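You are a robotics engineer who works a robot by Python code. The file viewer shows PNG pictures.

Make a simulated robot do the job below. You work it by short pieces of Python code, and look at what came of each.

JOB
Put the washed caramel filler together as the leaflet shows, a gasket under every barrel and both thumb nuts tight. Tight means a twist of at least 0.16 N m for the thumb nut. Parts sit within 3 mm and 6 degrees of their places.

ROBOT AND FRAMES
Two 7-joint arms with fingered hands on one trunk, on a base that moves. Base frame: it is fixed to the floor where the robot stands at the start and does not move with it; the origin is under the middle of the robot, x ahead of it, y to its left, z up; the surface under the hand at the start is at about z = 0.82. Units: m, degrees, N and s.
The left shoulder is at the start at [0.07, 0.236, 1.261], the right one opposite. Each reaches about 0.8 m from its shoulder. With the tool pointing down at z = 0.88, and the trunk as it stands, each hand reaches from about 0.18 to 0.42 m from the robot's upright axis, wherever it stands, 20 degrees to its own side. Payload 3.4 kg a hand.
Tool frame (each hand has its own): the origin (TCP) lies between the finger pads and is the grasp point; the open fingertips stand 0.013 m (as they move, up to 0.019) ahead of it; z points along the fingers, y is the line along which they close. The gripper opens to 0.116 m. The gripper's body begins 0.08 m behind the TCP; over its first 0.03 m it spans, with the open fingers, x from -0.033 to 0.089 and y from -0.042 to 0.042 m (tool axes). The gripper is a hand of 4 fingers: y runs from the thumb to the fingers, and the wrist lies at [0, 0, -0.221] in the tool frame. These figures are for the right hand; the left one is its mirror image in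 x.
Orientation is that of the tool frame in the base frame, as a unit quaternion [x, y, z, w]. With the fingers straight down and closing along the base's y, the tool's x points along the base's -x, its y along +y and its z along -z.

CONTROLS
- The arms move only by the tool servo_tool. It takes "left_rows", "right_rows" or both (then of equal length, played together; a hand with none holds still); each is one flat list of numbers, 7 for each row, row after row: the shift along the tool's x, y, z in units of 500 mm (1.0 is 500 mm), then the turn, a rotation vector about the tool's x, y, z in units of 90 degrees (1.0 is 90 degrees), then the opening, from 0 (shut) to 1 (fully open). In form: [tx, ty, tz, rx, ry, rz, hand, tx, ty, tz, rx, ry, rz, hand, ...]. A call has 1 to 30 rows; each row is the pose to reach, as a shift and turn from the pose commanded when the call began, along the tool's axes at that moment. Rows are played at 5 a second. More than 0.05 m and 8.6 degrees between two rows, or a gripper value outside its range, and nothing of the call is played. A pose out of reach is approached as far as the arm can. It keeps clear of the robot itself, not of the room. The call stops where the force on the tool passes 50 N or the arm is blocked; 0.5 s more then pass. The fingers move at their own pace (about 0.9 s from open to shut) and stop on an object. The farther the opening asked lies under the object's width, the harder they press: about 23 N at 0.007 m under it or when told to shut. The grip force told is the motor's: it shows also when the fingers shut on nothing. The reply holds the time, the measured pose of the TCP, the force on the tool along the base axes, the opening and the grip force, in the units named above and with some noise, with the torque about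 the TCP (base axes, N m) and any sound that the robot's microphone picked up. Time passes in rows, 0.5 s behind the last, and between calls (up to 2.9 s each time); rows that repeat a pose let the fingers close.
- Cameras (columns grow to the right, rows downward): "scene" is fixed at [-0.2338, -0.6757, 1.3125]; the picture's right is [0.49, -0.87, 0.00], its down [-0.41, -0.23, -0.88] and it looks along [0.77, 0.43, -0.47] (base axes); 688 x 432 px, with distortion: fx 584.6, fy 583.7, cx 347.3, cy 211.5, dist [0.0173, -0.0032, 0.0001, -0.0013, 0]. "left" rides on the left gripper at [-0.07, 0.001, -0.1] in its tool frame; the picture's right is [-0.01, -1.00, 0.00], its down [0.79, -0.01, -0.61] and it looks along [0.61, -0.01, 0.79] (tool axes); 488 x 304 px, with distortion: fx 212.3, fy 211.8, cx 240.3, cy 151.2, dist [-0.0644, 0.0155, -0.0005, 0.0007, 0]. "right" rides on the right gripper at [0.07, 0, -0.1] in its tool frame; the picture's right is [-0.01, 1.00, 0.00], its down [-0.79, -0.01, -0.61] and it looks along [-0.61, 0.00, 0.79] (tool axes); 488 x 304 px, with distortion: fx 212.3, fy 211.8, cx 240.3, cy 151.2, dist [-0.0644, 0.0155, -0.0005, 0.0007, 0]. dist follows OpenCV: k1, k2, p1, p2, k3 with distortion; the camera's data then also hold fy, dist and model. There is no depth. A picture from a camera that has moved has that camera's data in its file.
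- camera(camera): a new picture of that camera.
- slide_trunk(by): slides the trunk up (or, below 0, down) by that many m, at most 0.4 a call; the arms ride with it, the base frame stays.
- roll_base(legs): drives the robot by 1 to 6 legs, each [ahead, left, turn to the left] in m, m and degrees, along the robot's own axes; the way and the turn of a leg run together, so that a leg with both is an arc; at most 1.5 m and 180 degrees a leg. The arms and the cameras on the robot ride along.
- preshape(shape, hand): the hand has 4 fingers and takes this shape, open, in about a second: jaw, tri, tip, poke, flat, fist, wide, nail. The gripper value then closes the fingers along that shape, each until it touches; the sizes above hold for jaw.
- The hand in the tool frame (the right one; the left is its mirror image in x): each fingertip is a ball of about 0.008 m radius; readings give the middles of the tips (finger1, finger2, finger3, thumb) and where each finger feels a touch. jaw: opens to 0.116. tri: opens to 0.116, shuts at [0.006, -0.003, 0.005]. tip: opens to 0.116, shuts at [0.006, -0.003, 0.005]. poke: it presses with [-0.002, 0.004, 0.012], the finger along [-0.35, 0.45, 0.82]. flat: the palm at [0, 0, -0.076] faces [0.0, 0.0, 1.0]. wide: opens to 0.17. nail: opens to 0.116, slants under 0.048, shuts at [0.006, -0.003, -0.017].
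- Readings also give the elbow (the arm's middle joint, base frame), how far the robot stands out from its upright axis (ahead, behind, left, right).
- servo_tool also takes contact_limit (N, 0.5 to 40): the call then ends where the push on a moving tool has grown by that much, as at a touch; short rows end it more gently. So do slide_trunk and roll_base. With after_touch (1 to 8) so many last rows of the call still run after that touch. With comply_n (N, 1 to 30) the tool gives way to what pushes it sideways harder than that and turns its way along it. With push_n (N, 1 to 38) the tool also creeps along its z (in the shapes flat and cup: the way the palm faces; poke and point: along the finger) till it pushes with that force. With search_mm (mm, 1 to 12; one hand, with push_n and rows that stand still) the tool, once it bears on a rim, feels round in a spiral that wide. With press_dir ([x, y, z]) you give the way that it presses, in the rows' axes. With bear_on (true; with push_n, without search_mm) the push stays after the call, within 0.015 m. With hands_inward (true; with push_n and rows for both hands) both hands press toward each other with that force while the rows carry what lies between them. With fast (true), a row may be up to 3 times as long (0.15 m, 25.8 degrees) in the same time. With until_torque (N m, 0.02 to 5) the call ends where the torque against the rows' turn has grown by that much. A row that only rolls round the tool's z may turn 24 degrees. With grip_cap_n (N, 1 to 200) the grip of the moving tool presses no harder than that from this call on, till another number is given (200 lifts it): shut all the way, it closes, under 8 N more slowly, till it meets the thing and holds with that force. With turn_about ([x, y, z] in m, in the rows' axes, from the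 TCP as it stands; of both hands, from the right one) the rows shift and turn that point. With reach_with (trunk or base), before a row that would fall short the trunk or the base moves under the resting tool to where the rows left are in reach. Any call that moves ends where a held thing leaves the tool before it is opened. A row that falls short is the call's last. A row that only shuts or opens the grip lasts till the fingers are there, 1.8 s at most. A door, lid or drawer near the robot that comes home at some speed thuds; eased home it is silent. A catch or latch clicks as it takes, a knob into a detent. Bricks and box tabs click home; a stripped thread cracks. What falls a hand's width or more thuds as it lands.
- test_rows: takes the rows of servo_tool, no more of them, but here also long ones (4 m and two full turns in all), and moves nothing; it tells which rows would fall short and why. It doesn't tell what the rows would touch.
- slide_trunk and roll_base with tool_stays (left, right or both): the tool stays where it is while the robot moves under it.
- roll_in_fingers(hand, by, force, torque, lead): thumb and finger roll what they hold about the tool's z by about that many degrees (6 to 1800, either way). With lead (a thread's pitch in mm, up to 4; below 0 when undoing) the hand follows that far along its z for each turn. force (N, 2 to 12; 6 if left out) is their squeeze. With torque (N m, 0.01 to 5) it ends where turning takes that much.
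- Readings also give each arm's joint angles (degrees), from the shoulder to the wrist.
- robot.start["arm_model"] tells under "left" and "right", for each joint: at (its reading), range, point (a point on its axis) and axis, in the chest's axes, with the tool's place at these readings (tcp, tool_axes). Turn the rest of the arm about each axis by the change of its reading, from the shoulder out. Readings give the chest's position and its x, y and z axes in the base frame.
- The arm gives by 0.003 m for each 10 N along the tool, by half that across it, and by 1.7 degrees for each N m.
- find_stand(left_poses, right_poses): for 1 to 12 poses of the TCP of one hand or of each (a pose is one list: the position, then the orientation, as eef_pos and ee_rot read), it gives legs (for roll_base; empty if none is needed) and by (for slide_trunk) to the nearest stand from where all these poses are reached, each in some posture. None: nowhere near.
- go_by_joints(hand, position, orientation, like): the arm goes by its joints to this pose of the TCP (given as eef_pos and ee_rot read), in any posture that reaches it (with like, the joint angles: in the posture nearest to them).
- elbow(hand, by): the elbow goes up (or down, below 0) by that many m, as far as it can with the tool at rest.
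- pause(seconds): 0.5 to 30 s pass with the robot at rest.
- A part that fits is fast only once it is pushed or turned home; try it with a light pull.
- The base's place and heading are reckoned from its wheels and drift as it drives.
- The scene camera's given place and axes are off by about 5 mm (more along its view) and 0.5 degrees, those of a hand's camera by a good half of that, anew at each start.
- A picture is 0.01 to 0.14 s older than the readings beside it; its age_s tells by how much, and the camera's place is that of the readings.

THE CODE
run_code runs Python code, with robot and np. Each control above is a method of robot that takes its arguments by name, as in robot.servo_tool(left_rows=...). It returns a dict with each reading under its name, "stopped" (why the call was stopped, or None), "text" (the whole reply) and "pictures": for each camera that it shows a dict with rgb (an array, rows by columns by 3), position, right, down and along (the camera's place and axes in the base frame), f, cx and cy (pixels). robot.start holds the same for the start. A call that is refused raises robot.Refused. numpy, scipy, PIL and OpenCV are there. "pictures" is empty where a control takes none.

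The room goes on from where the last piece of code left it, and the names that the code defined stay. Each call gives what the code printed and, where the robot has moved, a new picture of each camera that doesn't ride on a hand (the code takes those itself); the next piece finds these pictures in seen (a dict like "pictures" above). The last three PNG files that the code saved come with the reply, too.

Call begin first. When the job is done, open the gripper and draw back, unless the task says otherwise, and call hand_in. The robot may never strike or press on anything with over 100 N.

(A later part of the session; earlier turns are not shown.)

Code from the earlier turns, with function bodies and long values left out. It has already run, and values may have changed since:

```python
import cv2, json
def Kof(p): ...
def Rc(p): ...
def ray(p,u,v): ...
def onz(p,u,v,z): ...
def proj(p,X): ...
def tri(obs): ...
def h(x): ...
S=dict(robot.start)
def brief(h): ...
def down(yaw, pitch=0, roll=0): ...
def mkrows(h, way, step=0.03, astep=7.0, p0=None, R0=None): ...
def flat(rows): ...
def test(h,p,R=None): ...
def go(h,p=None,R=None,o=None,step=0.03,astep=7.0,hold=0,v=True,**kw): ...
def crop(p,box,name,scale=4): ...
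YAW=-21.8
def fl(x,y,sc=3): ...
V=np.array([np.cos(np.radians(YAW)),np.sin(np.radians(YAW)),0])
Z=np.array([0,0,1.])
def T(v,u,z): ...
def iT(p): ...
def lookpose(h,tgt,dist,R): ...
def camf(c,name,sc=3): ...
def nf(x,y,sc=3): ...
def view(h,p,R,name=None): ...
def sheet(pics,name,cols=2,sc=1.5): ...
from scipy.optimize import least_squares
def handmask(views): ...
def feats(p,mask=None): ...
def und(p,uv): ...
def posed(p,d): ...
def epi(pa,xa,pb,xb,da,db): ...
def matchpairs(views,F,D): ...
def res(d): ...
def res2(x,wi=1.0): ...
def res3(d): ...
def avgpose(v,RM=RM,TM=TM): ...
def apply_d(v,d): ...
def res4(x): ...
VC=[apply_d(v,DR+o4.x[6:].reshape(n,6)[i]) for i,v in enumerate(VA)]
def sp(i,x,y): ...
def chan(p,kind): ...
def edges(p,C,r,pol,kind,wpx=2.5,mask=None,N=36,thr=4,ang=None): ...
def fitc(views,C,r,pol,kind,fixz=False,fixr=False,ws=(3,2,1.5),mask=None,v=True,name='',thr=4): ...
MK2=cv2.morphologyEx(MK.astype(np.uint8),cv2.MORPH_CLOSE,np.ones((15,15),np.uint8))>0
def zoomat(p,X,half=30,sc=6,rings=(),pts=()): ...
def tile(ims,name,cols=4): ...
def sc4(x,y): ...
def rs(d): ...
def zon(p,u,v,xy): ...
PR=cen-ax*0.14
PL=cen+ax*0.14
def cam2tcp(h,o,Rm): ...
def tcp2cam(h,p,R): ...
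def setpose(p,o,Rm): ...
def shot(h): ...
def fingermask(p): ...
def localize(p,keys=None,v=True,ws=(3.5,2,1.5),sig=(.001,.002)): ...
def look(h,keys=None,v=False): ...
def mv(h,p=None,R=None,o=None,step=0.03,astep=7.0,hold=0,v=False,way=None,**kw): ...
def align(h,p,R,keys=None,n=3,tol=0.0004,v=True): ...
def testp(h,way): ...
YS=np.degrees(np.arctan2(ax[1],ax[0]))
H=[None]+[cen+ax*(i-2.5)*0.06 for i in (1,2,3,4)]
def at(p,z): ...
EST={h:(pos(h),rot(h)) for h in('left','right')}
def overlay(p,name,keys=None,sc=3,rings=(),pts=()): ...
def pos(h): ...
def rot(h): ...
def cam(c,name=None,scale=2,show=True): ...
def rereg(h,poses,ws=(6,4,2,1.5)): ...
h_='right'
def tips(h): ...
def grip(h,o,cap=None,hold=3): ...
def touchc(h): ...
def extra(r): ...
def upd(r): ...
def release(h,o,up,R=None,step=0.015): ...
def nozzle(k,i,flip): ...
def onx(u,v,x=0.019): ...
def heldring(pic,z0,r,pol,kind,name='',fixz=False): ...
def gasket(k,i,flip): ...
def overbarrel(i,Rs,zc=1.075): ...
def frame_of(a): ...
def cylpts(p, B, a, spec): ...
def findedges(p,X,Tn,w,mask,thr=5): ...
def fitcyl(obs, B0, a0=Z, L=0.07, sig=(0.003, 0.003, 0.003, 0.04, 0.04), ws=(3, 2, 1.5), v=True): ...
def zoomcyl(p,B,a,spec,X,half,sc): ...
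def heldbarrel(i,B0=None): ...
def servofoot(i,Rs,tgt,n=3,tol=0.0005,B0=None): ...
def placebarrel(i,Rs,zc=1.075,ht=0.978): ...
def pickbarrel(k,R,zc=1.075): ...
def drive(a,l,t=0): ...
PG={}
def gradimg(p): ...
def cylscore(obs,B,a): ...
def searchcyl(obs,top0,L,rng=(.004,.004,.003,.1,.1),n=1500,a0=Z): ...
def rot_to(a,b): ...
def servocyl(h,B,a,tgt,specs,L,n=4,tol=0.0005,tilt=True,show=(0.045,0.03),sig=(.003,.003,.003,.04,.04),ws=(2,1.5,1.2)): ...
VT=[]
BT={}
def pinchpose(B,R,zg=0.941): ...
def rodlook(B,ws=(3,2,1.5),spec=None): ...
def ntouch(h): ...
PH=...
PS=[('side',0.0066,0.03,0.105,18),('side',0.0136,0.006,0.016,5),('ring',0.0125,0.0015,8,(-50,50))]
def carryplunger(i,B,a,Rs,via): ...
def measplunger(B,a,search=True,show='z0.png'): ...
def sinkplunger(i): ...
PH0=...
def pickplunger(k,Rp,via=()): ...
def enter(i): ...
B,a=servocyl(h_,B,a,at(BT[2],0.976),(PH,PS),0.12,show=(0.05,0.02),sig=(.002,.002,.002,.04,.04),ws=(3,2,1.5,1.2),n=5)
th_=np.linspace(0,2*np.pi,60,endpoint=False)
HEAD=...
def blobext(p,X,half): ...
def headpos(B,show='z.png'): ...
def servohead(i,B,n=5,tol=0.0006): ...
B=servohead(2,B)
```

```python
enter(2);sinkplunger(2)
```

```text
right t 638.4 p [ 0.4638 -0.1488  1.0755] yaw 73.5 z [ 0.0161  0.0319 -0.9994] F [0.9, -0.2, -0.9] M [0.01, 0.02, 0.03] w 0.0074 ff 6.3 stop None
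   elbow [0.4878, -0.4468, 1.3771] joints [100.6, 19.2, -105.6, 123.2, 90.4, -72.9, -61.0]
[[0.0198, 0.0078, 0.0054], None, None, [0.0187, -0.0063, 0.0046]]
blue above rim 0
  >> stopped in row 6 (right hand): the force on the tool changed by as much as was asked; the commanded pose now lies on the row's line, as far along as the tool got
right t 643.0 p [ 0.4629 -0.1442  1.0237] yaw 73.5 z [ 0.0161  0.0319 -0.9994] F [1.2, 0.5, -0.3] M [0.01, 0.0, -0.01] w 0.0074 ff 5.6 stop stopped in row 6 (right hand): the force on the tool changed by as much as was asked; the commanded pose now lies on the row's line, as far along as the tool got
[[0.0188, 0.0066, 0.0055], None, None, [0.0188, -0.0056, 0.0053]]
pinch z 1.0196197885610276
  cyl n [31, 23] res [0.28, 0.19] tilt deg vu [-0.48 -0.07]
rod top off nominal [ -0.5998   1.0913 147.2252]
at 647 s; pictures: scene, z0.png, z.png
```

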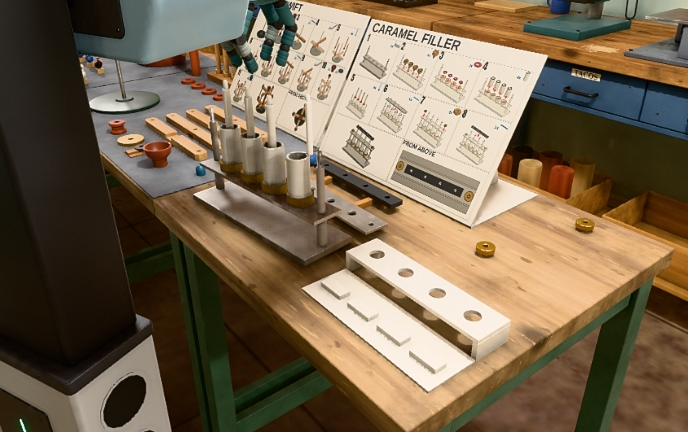

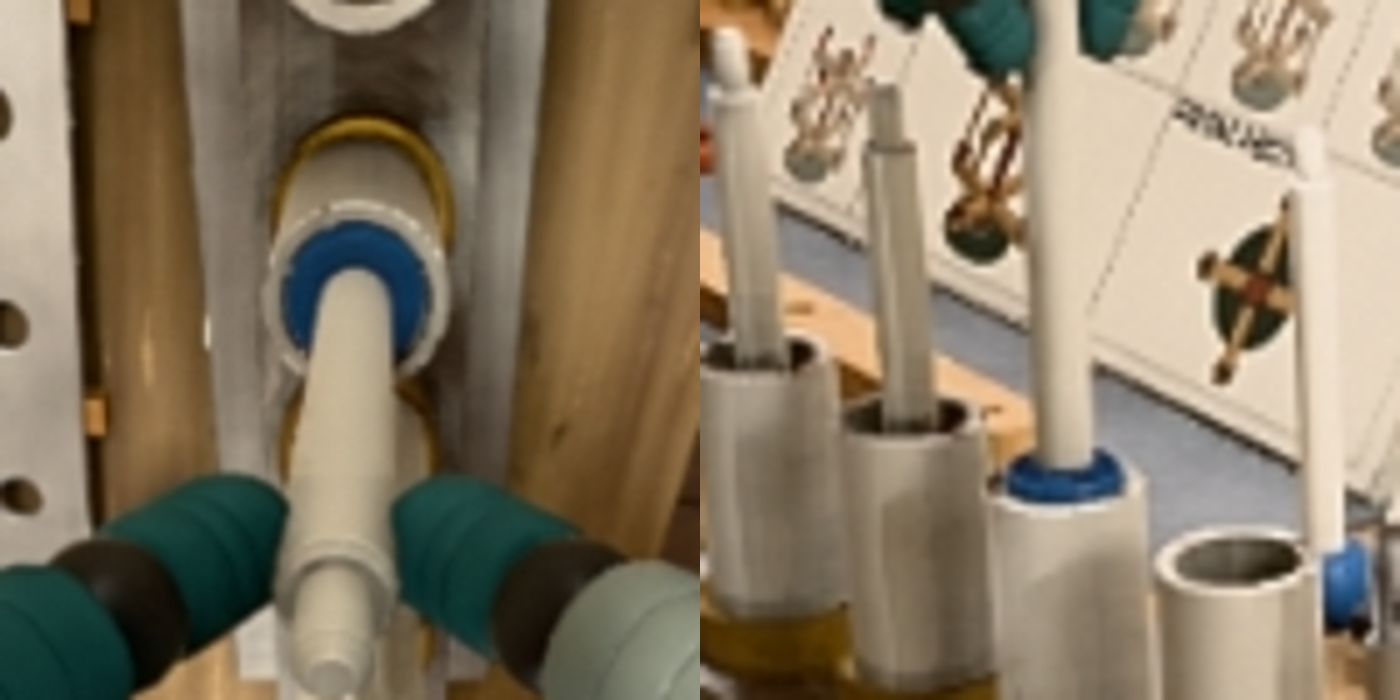

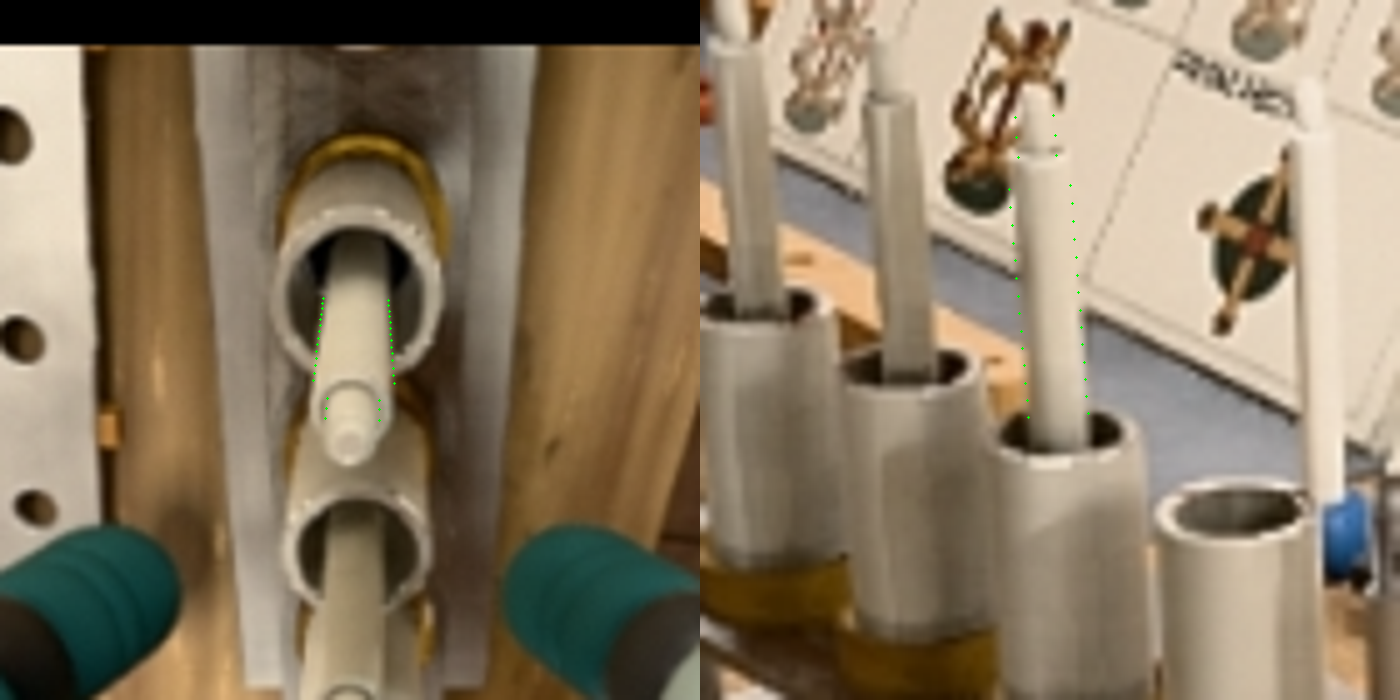

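```python
mv(h_,way=[(at(EST[h_][0],1.13),None,None),(T(0.60,-0.03,1.13),down(YAW+20,-10),0.9)],v=True)
drive(-0.02,0.135)
rereg('right',[(T(0.60,0.08,1.12),down(YAW+10,-20)),(T(0.62,0.10,1.10),down(YAW+60,-15)),(T(0.64,0.10,1.10),down(YAW-30,-20))],ws=(7,4,2,1.5))
pic=look(h_,v=True);overlay(pic,'o.png',pts=[PG['p4']+Z*0.149]);print(S['right_elbow'],S['right_joint angles'],S['chest position'])
for y in (YAW,YAW+45,YAW+90):
    q=pinchpose(PG['p4'],down(y));testp(h_,[(at(q,1.08),down(y)),(q,down(y)),(at(q,1.13),down(y))])
```

```text
right t 650.2 p [ 0.5462 -0.2518  1.128 ] yaw -1.7 z [-0.1751  0.0127 -0.9845] F [0.0, -0.7, -0.5] M [-0.01, 0.01, 0.0] w 0.1038 ff 0.0 stop None
   elbow [0.4547, -0.5242, 1.3963] joints [107.8, 36.7, -107.2, 109.8, 111.1, -82.3, -20.1]
[0.1346, -0.0186, 0.2] None
  reg [-0.6  2.8  0.1] [0.4 1.9 2.7]
  reg [-1.1  3.1  0.6] [1.4 0.4 1.3]
  reg [-0.9  3.1  1.1] [-0.9 -1.   4. ]
OFF [-0.0005  0.0006  0.    ] [0.     0.     0.0012]
  loc ['pb0', 'pb1', 'pb2', 'pb3', 'tp1', 'tp2', 'tp3', 'tp4', 'tp5', 'rk1', 'rk2', 'rk3', 'rk4', 'bt1'] d [ 0.1  0.2 -1.  -0.8  0.3 -1.3] res 0.10
[0.4402, -0.3944, 1.3628] [99.7, 36.8, -108.8, 83.1, 120.1, -76.5, 1.3] [0.1386, -0.0164, 1.3352]
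6 every row is in reach
8 every row is in reach
11 every row is in reach
at 660 s; pictures: scene, o.png
```

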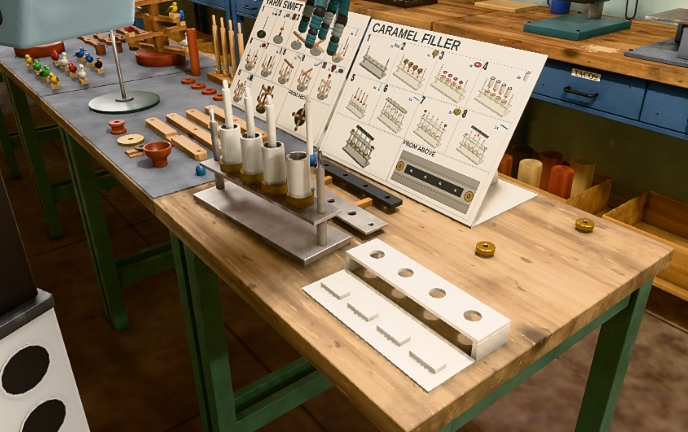

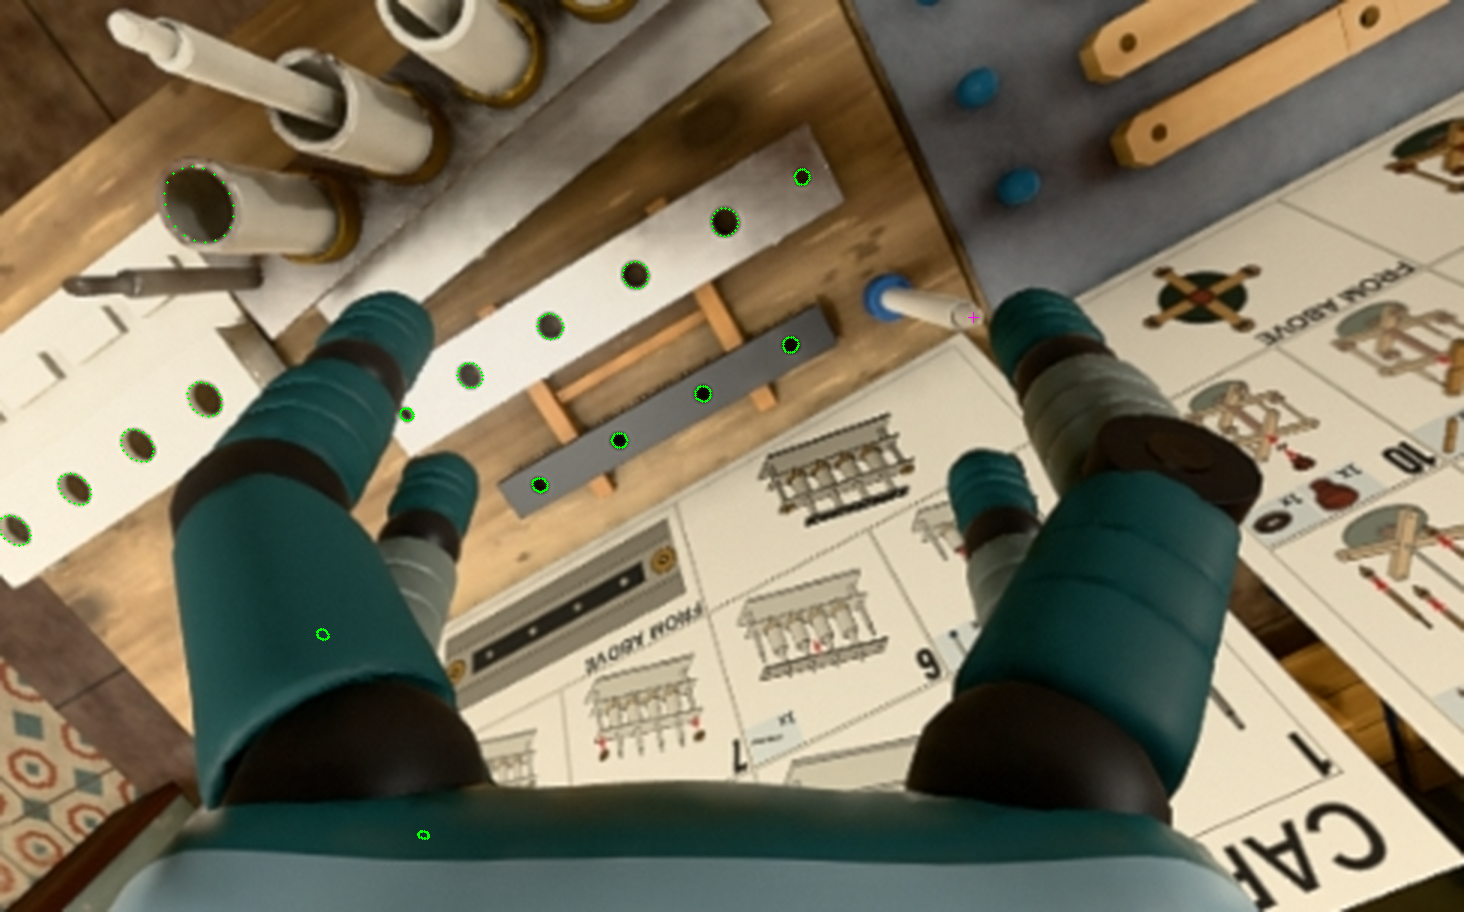

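```python
VP=[pic]
for p_,R_ in [(T(0.66,0.13,1.06),down(YAW+70,-5)),(T(0.66,0.19,1.06),down(YAW,-10))]:
    mv(h_,p_,R_,hold=1); VP.append(look(h_))
B,a=fitcyl([(v,PH0) for v in VP],PG['p4'],L=0.06,sig=(.003,.003,.0001,.002,.002));print(iT(B),iT(PG['p4']));PG['p4']=B
tile([zoomcyl(v,B,a,PH0,B+Z*0.1,60,4) for v in VP],'z0.png',3)
PS_=PS;PS=[('side',0.0066,0.04,0.105,6)]
B,a=pickplunger('p4',down(YAW))
PS=PS_
pic=look(h_);tile([zoomcyl(pic,B,a,PH,B+a*0.1,90,4)],'z.png')
```

```text
cyl n [54, 58, 43] res [0.19, 0.2, 0.11] tilt deg vu [0.   0.01]
[0.6806 0.1949 0.821 ] [0.6802 0.1945 0.821 ]
  cyl n [49, 8] res [0.11, 0.1] tilt deg vu [-0.    0.05]
[-0.2371 -0.2346 -0.0009]
  cyl n [55, 7] res [0.17, 0.11] tilt deg vu [ 0.02 -0.02]
  rod-pinch [ 0.7072 -0.1359 -0.8971]
  cyl n [52, 7] res [0.19, 0.18] tilt deg vu [ 0.03 -0.01]
  rod-pinch [ 0.4092 -0.3505 -0.249 ]
  grip w 0.019 ff 0.0 F [0.0, 0.2, 1.0] tips [[19.3, 18.5, 4.8], [-19.0, 17.9, 3.7], [-18.5, -17.8, 4.5], [18.1, -18.4, 5.2]]
  grip w 0.0078 ff 6.3 F [0.0, -1.4, -0.1] tips [[18.8, 12.2, 5.9], [-19.2, 7.9, 2.8], [-19.2, -5.1, 1.2], [19.0, -11.1, 3.5]]
[[0.0201, 0.0076, 0.0047], None, None, [0.0191, -0.0066, 0.0045]]
  cyl n [38, 8] res [0.2, 0.07] tilt deg vu [-0.38  1.41]
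at 677 s; pictures: scene, z0.png, z.png
```

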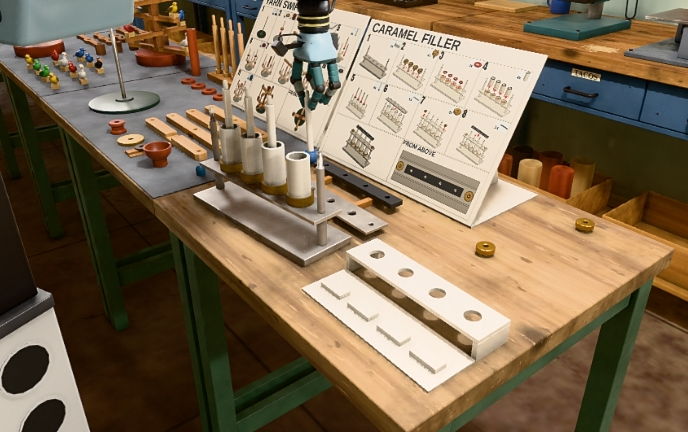

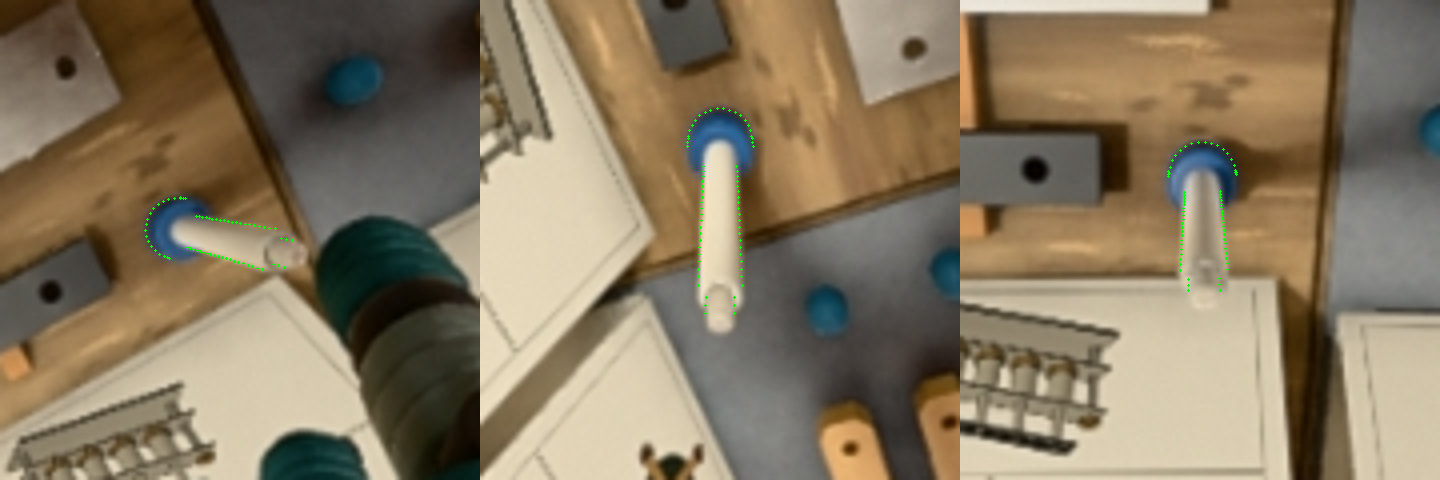

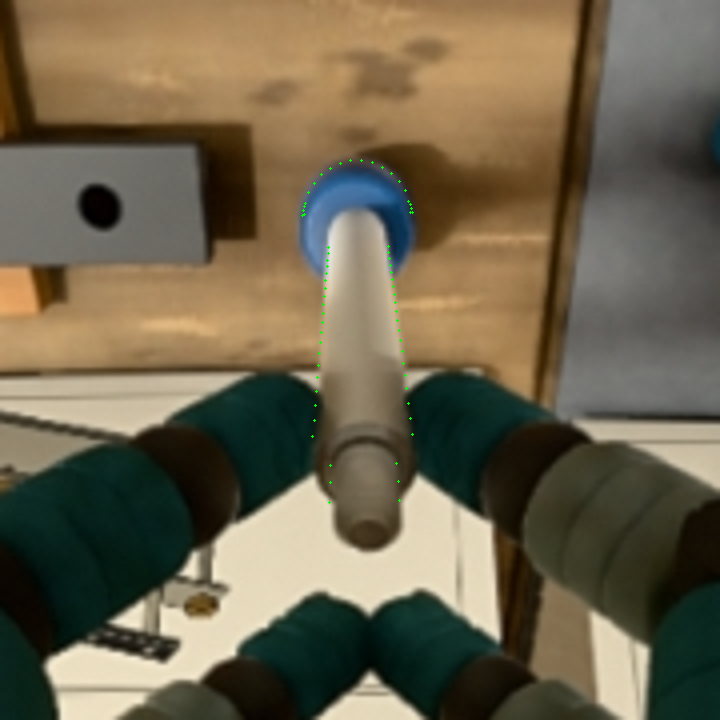

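```python
p0,R0=EST[h_];Bt=R0.inv().apply(B-p0);at_=R0.inv().apply(a)
mv(h_,way=[(at(p0,1.13),R0,None),(T(0.67,-0.02,1.13),down(YAW+45),None)],step=0.022,astep=5,v=True);assert ntouch(h_)>=2
drive(-0.065,-0.012);print(S.get('right_touch'))
rereg('right',[(None,None)],ws=(6,4,2,1.5))
p0,R0=EST[h_]
B,a=carryplunger(1,p0+R0.apply(Bt),R0.apply(at_),down(YS),[T(0.59,-0.035,0)])
B=servohead(1,B)
```

```text
right t 681.0 p [ 0.6147 -0.267   1.1302] yaw 23.0 z [-0.0016 -0.0024 -1.    ] F [-0.1, -0.6, -1.0] M [0.06, 0.0, -0.02] w 0.0079 ff 6.4 stop None
   elbow [0.3782, -0.4615, 1.3822] joints [109.2, 55.4, -110.6, 102.5, 99.6, -83.3, -68.4]
[0.0739, -0.0264, 0.1] None
[[0.0188, 0.007, 0.0048], None, None, [0.0189, -0.0064, 0.0039]]
  reg [-1.  -0.5  0.7] [ 2.2  0.4 -2.4]
OFF [-0.0009  0.0013  0.    ] [ 0.      0.     -0.0012]
right t 688.3 p [ 0.4415 -0.2021  1.1109] yaw 73.3 z [-0.0048 -0.0036 -1.    ] F [-0.2, 0.4, -1.4] M [0.04, -0.03, -0.01] w 0.0079 ff 5.9 stop None
   elbow [0.3111, -0.476, 1.3798] joints [108.1, 56.5, -108.8, 128.5, 95.6, -81.2, -93.3]
[[0.0203, 0.0074, 0.0055], None, None, [0.02, -0.0064, 0.0041]]
  cyl n [30, 39] res [0.17, 0.21] tilt deg vu [-0.09 -0.84]
  foot-bore [-3.1632 -0.8577 16.8855]
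   head res [-0.24 -0.21 -0.62 -0.06]
   head err vuz [  3.33  -0.3  -11.42]
   head res [-0.36 -0.32 -0.95 -0.1 ]
   head err vuz [-0.95 -0.45  2.52]
   head res [-0.35 -0.31 -0.93 -0.1 ]
   head err vuz [ 0.46 -0.44  0.06]
   head res [-0.27 -0.24 -0.7  -0.07]
   head err vuz [-0.28  0.51  0.3 ]
at 692 s; pictures: scene, z0.png, z.png
```

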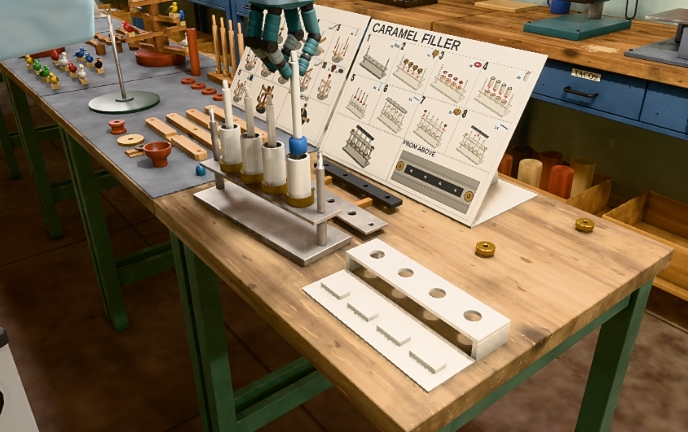

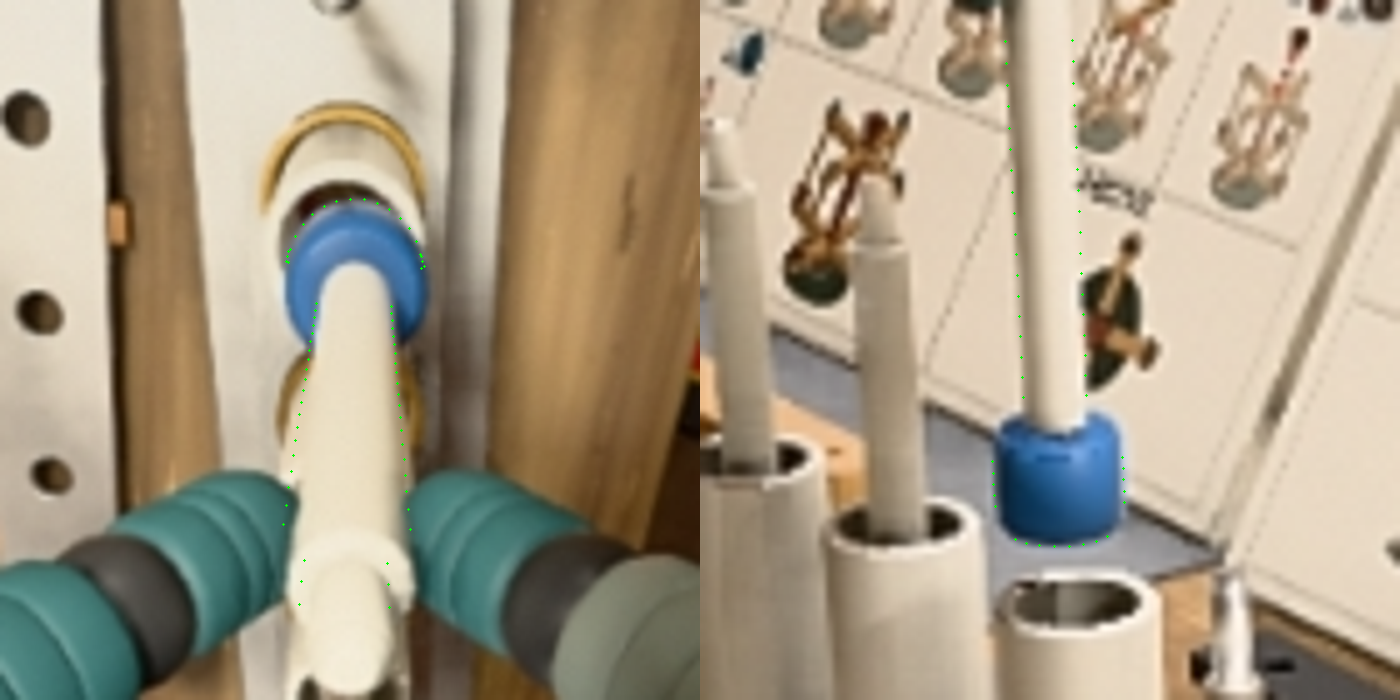

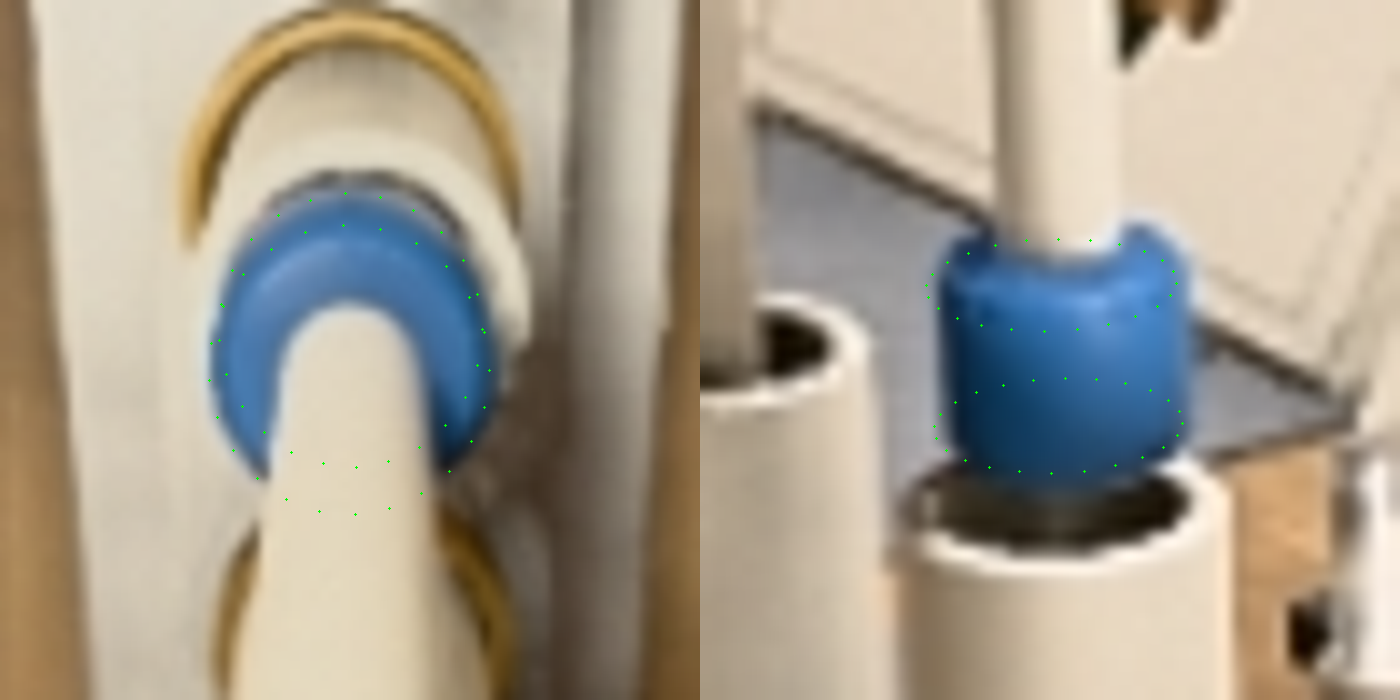

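```python
enter(1);sinkplunger(1)
VR=[]
for p_,R_ in [(T(0.54,0.0,1.13),down(YS,-10)),(T(0.53,0.12,1.13),down(YS,-15)),(T(0.60,0.10,1.13),down(YAW+10,-35)),(T(0.60,-0.02,1.13),down(YAW-10,-35)),(T(0.54,0.10,1.13),down(YAW-80,-10)),(T(0.55,-0.02,1.13),down(YAW-80,-15))]:
    mv(h_,p_,R_,o=0.9,hold=1); VR.append(look(h_,v=True))
sheet(VR,'v.png')
```

```text
right t 695.1 p [ 0.4418 -0.204   1.0764] yaw 73.3 z [-0.0032 -0.0024 -1.    ] F [-0.2, -0.6, 0.2] M [0.01, 0.03, 0.02] w 0.0079 ff 6.0 stop None
   elbow [0.3192, -0.4748, 1.3697] joints [103.5, 55.8, -112.0, 127.7, 89.5, -77.0, -92.7]
[[0.0198, 0.0069, 0.0056], None, None, [0.0199, -0.0057, 0.0037]]
blue above rim 0
  >> stopped in row 7 (right hand): the force on the tool changed by as much as was asked; the commanded pose now lies on the row's line, as far along as the tool got
right t 699.9 p [ 0.4468 -0.2045  1.0227] yaw 73.3 z [-0.0048 -0.0036 -1.    ] F [0.3, 0.1, 1.0] M [0.0, -0.01, -0.01] w 0.0079 ff 5.8 stop stopped in row 7 (right hand): the force on the tool changed by as much as was asked; the commanded pose now lies on the row's line, as far along as the tool got
[[0.0203, 0.0078, 0.0045], None, None, [0.0197, -0.0059, 0.0036]]
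pinch z 1.0189795787445182
  cyl n [28, 30] res [0.12, 0.16] tilt deg vu [ 0.46 -0.81]
rod top off nominal [  0.8334  -2.7431 147.2115]
  loc ['pb0', 'pb1', 'pb2', 'pb3', 'tp0', 'tp1', 'tp2', 'tp3', 'tp4', 'tp5'] d [ 0.5  0.1 -0.1 -0.3  1.8 -1.8] res 0.11
  loc ['pb1', 'pb2', 'pb3', 'tp2', 'tp3', 'tp4', 'tp5'] d [ 0.3  0.4 -0.1 -0.6  1.  -0.9] res 0.10
  >> right hand out of reach, approached as far as the arm can: row 13 (row 13: joint 3, 6 at its end (1 is at the shoulder); short by 0.007 m and 6.0 degrees)
  loc ['pb1', 'pb2', 'pb3', 'tp1', 'tp2', 'tp3', 'tp4', 'tp5', 'rk1', 'rk2', 'rk3', 'rk4', 'n2', 'n1'] d [ 0.8 -0.3 -0.5  0.7 -0.6 -1.1] res 0.10
  loc ['pb0', 'pb1', 'pb2', 'tp0', 'tp1', 'tp2', 'tp3', 'tp4', 'rk4'] d [ 1.  -0.8 -0.1  1.4  0.6 -0.9] res 0.10
  loc ['pb0', 'pb1', 'pb2', 'pb3', 'tp0', 'tp1', 'tp2', 'tp3', 'tp4', 'tp5', 'rk1', 'rk2', 'rk3', 'rk4', 'n1'] d [-0.1  0.1 -0.9 -1.2  1.  -1.6] res 0.11
  loc ['pb0', 'pb1', 'pb2', 'pb3', 'tp0', 'tp1', 'tp2', 'tp3', 'tp4', 'rk1', 'rk2', 'rk3', 'rk4', 'n1'] d [ 0.1  0.1 -0.4 -1.  -0.  -2.6] res 0.11
at 716 s; pictures: scene, z0.png, z.png, v.png
```

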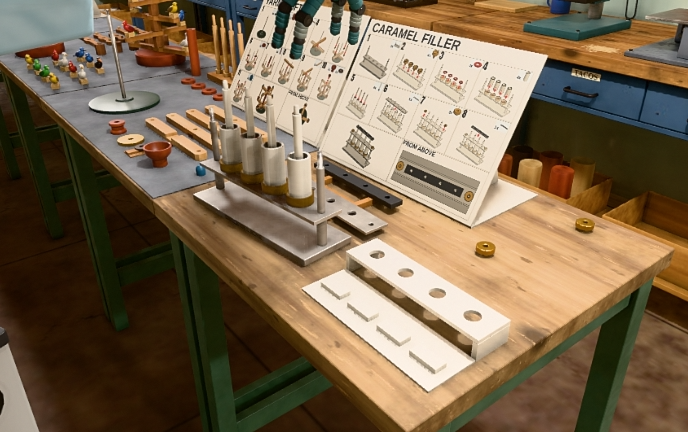

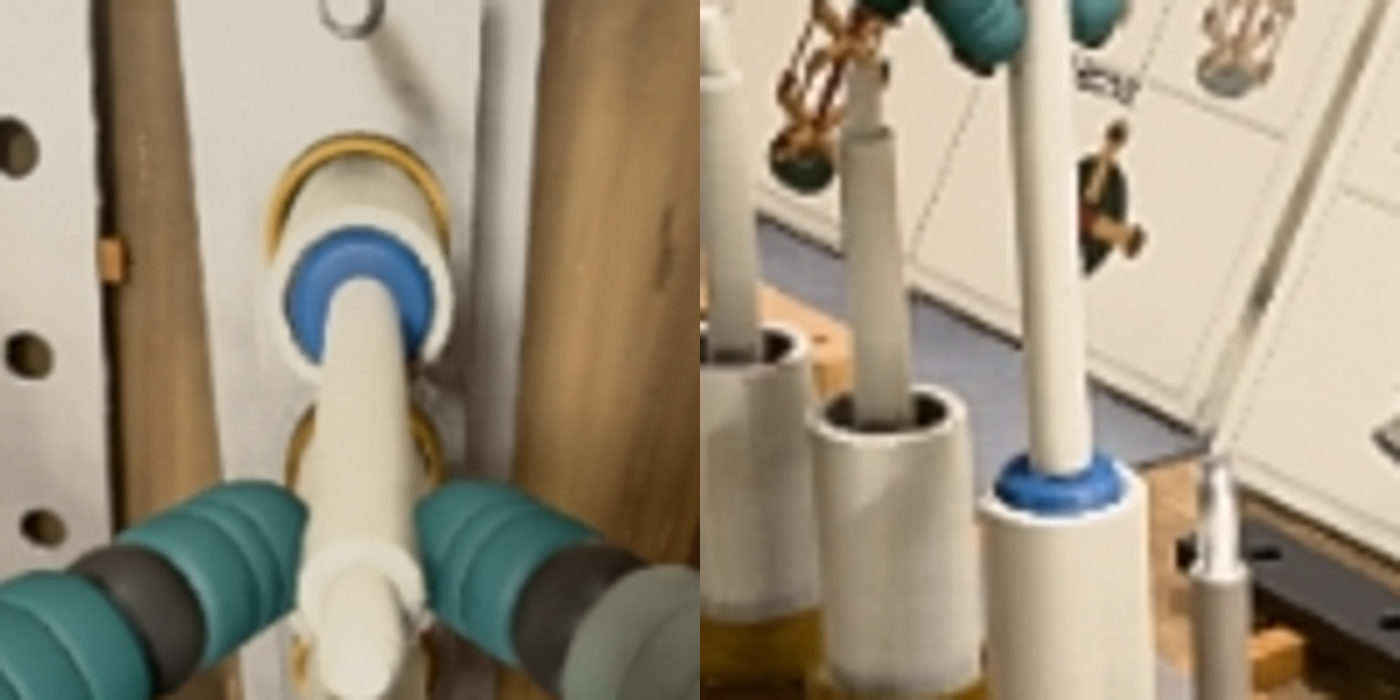

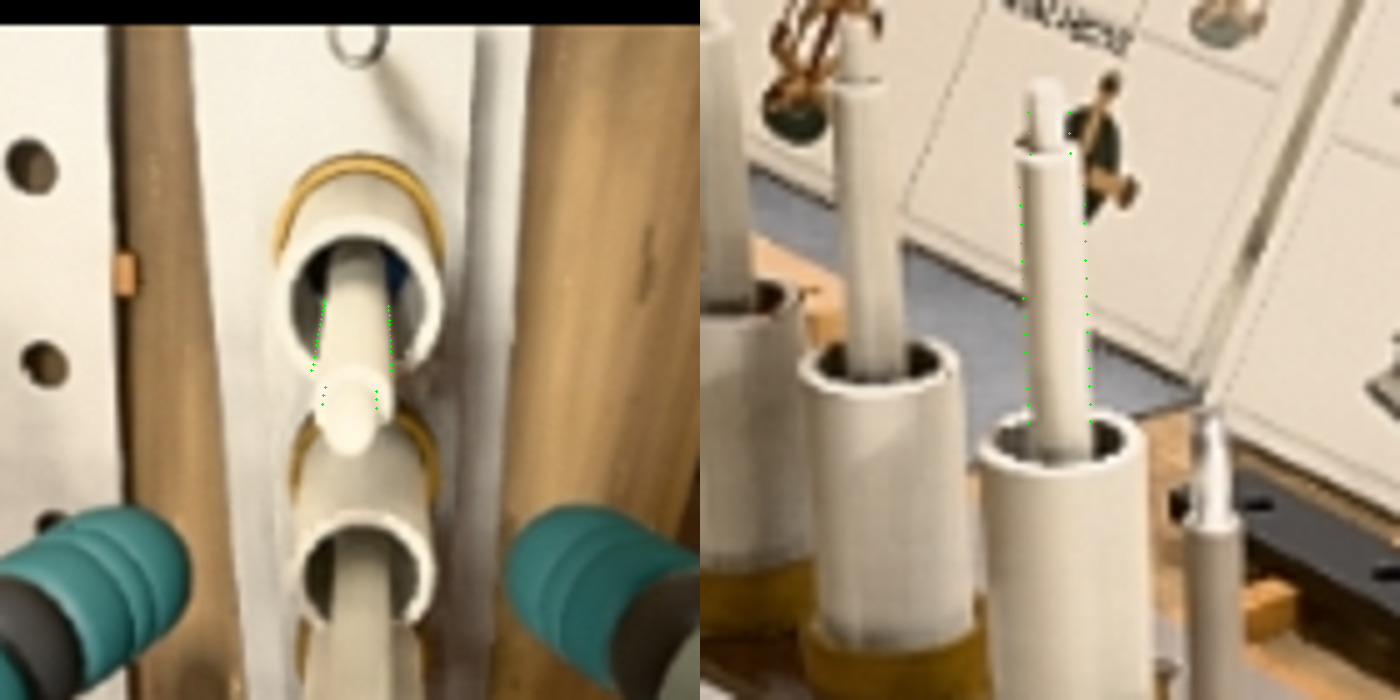

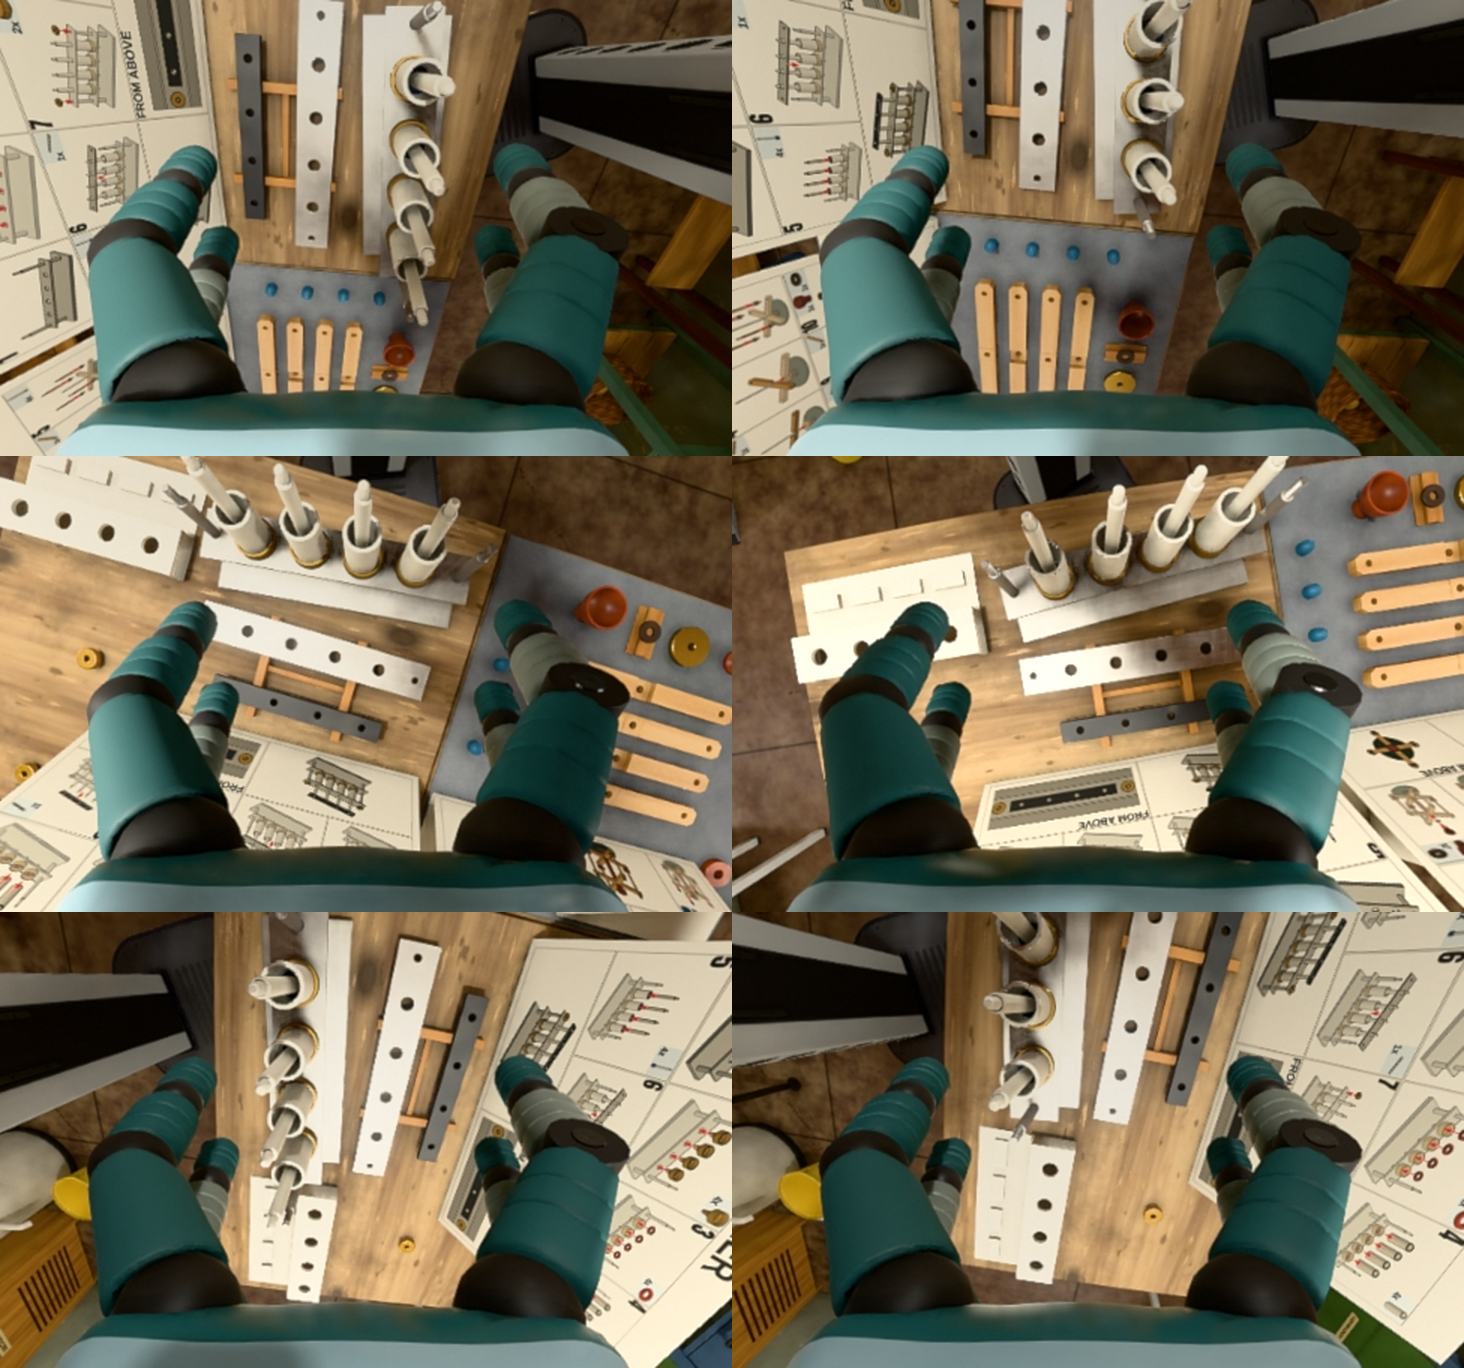

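```python
RH=[('side',0.0066,0.085,0.128,12),('side',0.0041,0.135,0.144,4)]
def vis(v,X,m=8):
    c=(X-v['position'])@Rc(v)
    if c[2]<0.03 or abs(c[0]/c[2])>1.2: return False
    q=proj(v,X)[0];return m<q[0]<488-m and m<q[1]<255
ROD={};ims=[]
for i in (1,2,3,4):
    vs=[v for v in VR if vis(v,at(BT[i],1.03))]
    B,a=fitcyl([(v,RH) for v in vs],at(BT[i],0.899),L=0.001,sig=(.0007,.0007,.0001,.015,.015),ws=(3,2,1.5))
    ROD[i]=B+a*0.132;print(i,'shoulder off nominal',np.round(iT(ROD[i]-H[i])*1000,1))
    ims+=[zoomcyl(v,B,a,RH,B+a*0.12,30,4) for v in vs[:6]]+[np.zeros((240,240,3),np.uint8)]*(6-len(vs))
    C,r_=fitc(VR,at(BT[i],0.970),0.01385,1,'gray',v=False,fixz=True,fixr=True,ws=(2,1.5));print('   barrel',np.round(iT(C-H[i])*1000,1))
tile(ims,'z.png',6)
POST=[('side',0.006,0.01,0.068,14),('side',0.003,0.078,0.092,5)]
ims=[];PO={}
for nm,X in(('R',PR),('L',PL)):
    vs=[v for v in VR+VT+VC if vis(v,at(X,0.97)) and MK2[int(proj(v,at(X,0.97))[0][1]),int(proj(v,at(X,0.97))[0][0])]]
    B,a=fitcyl([(v,POST) for v in vs],at(X,0.892),L=0.08,sig=(.002,.002,.0001,.001,.001),ws=(2,1.5));PO[nm]=B;print(nm,iT(B-X)*1000)
    ims+=[zoomcyl(v,B,a,POST,B+a*0.08,20,6) for v in vs[:6]]
tile(ims,'z0.png',6)
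```

```text
cyl n [27, 29, 30, 27] res [0.09, 0.19, 0.17, 0.3] tilt deg vu [ 0.45 -0.06]
1 shoulder off nominal [  1.2  -1.  139.2]
   barrel [ 0.6 -1.3 78.2]
  cyl n [24, 27, 30, 25, 30] res [0.53, 0.31, 0.28, 0.18, 0.16] tilt deg vu [0.13 0.18]
2 shoulder off nominal [  0.4   1.9 139.2]
   barrel [ 0.1  1.2 78.2]
  cyl n [29, 28, 28, 26, 28] res [0.49, 0.25, 0.17, 0.36, 0.26] tilt deg vu [-0.02 -0.45]
3 shoulder off nominal [  1.3  -1.7 139.2]
   barrel [ 0.4 -1.4 78.2]
  cyl n [31, 22, 28, 27] res [0.11, 0.09, 0.6, 0.21] tilt deg vu [ 0.25 -0.51]
4 shoulder off nominal [  0.6  -1.7 139.2]
   barrel [ 0.1 -1.4 78.2]
  cyl n [35, 34, 33, 37, 38, 34, 24, 30, 18, 37, 15, 33, 36, 27] res [0.4, 0.4, 0.4, 0.4, 0.34, 0.3, 0.15, 0.25, 0.7, 0.4, 0.4, 0.3, 0.3, 0.3] tilt deg vu [0.01 0.01]
R [0.073  0.2388 0.2301]
  cyl n [34, 31, 31, 28, 25, 27, 27, 26, 28, 25] res [0.9, 0.1, 0.26, 0.45, 0.22, 0.32, 0.4, 0.44, 0.17, 0.2] tilt deg vu [-0.  0.]
L [-0.5186  0.6726  0.2301]
at 716 s; pictures: z.png, z0.png
```

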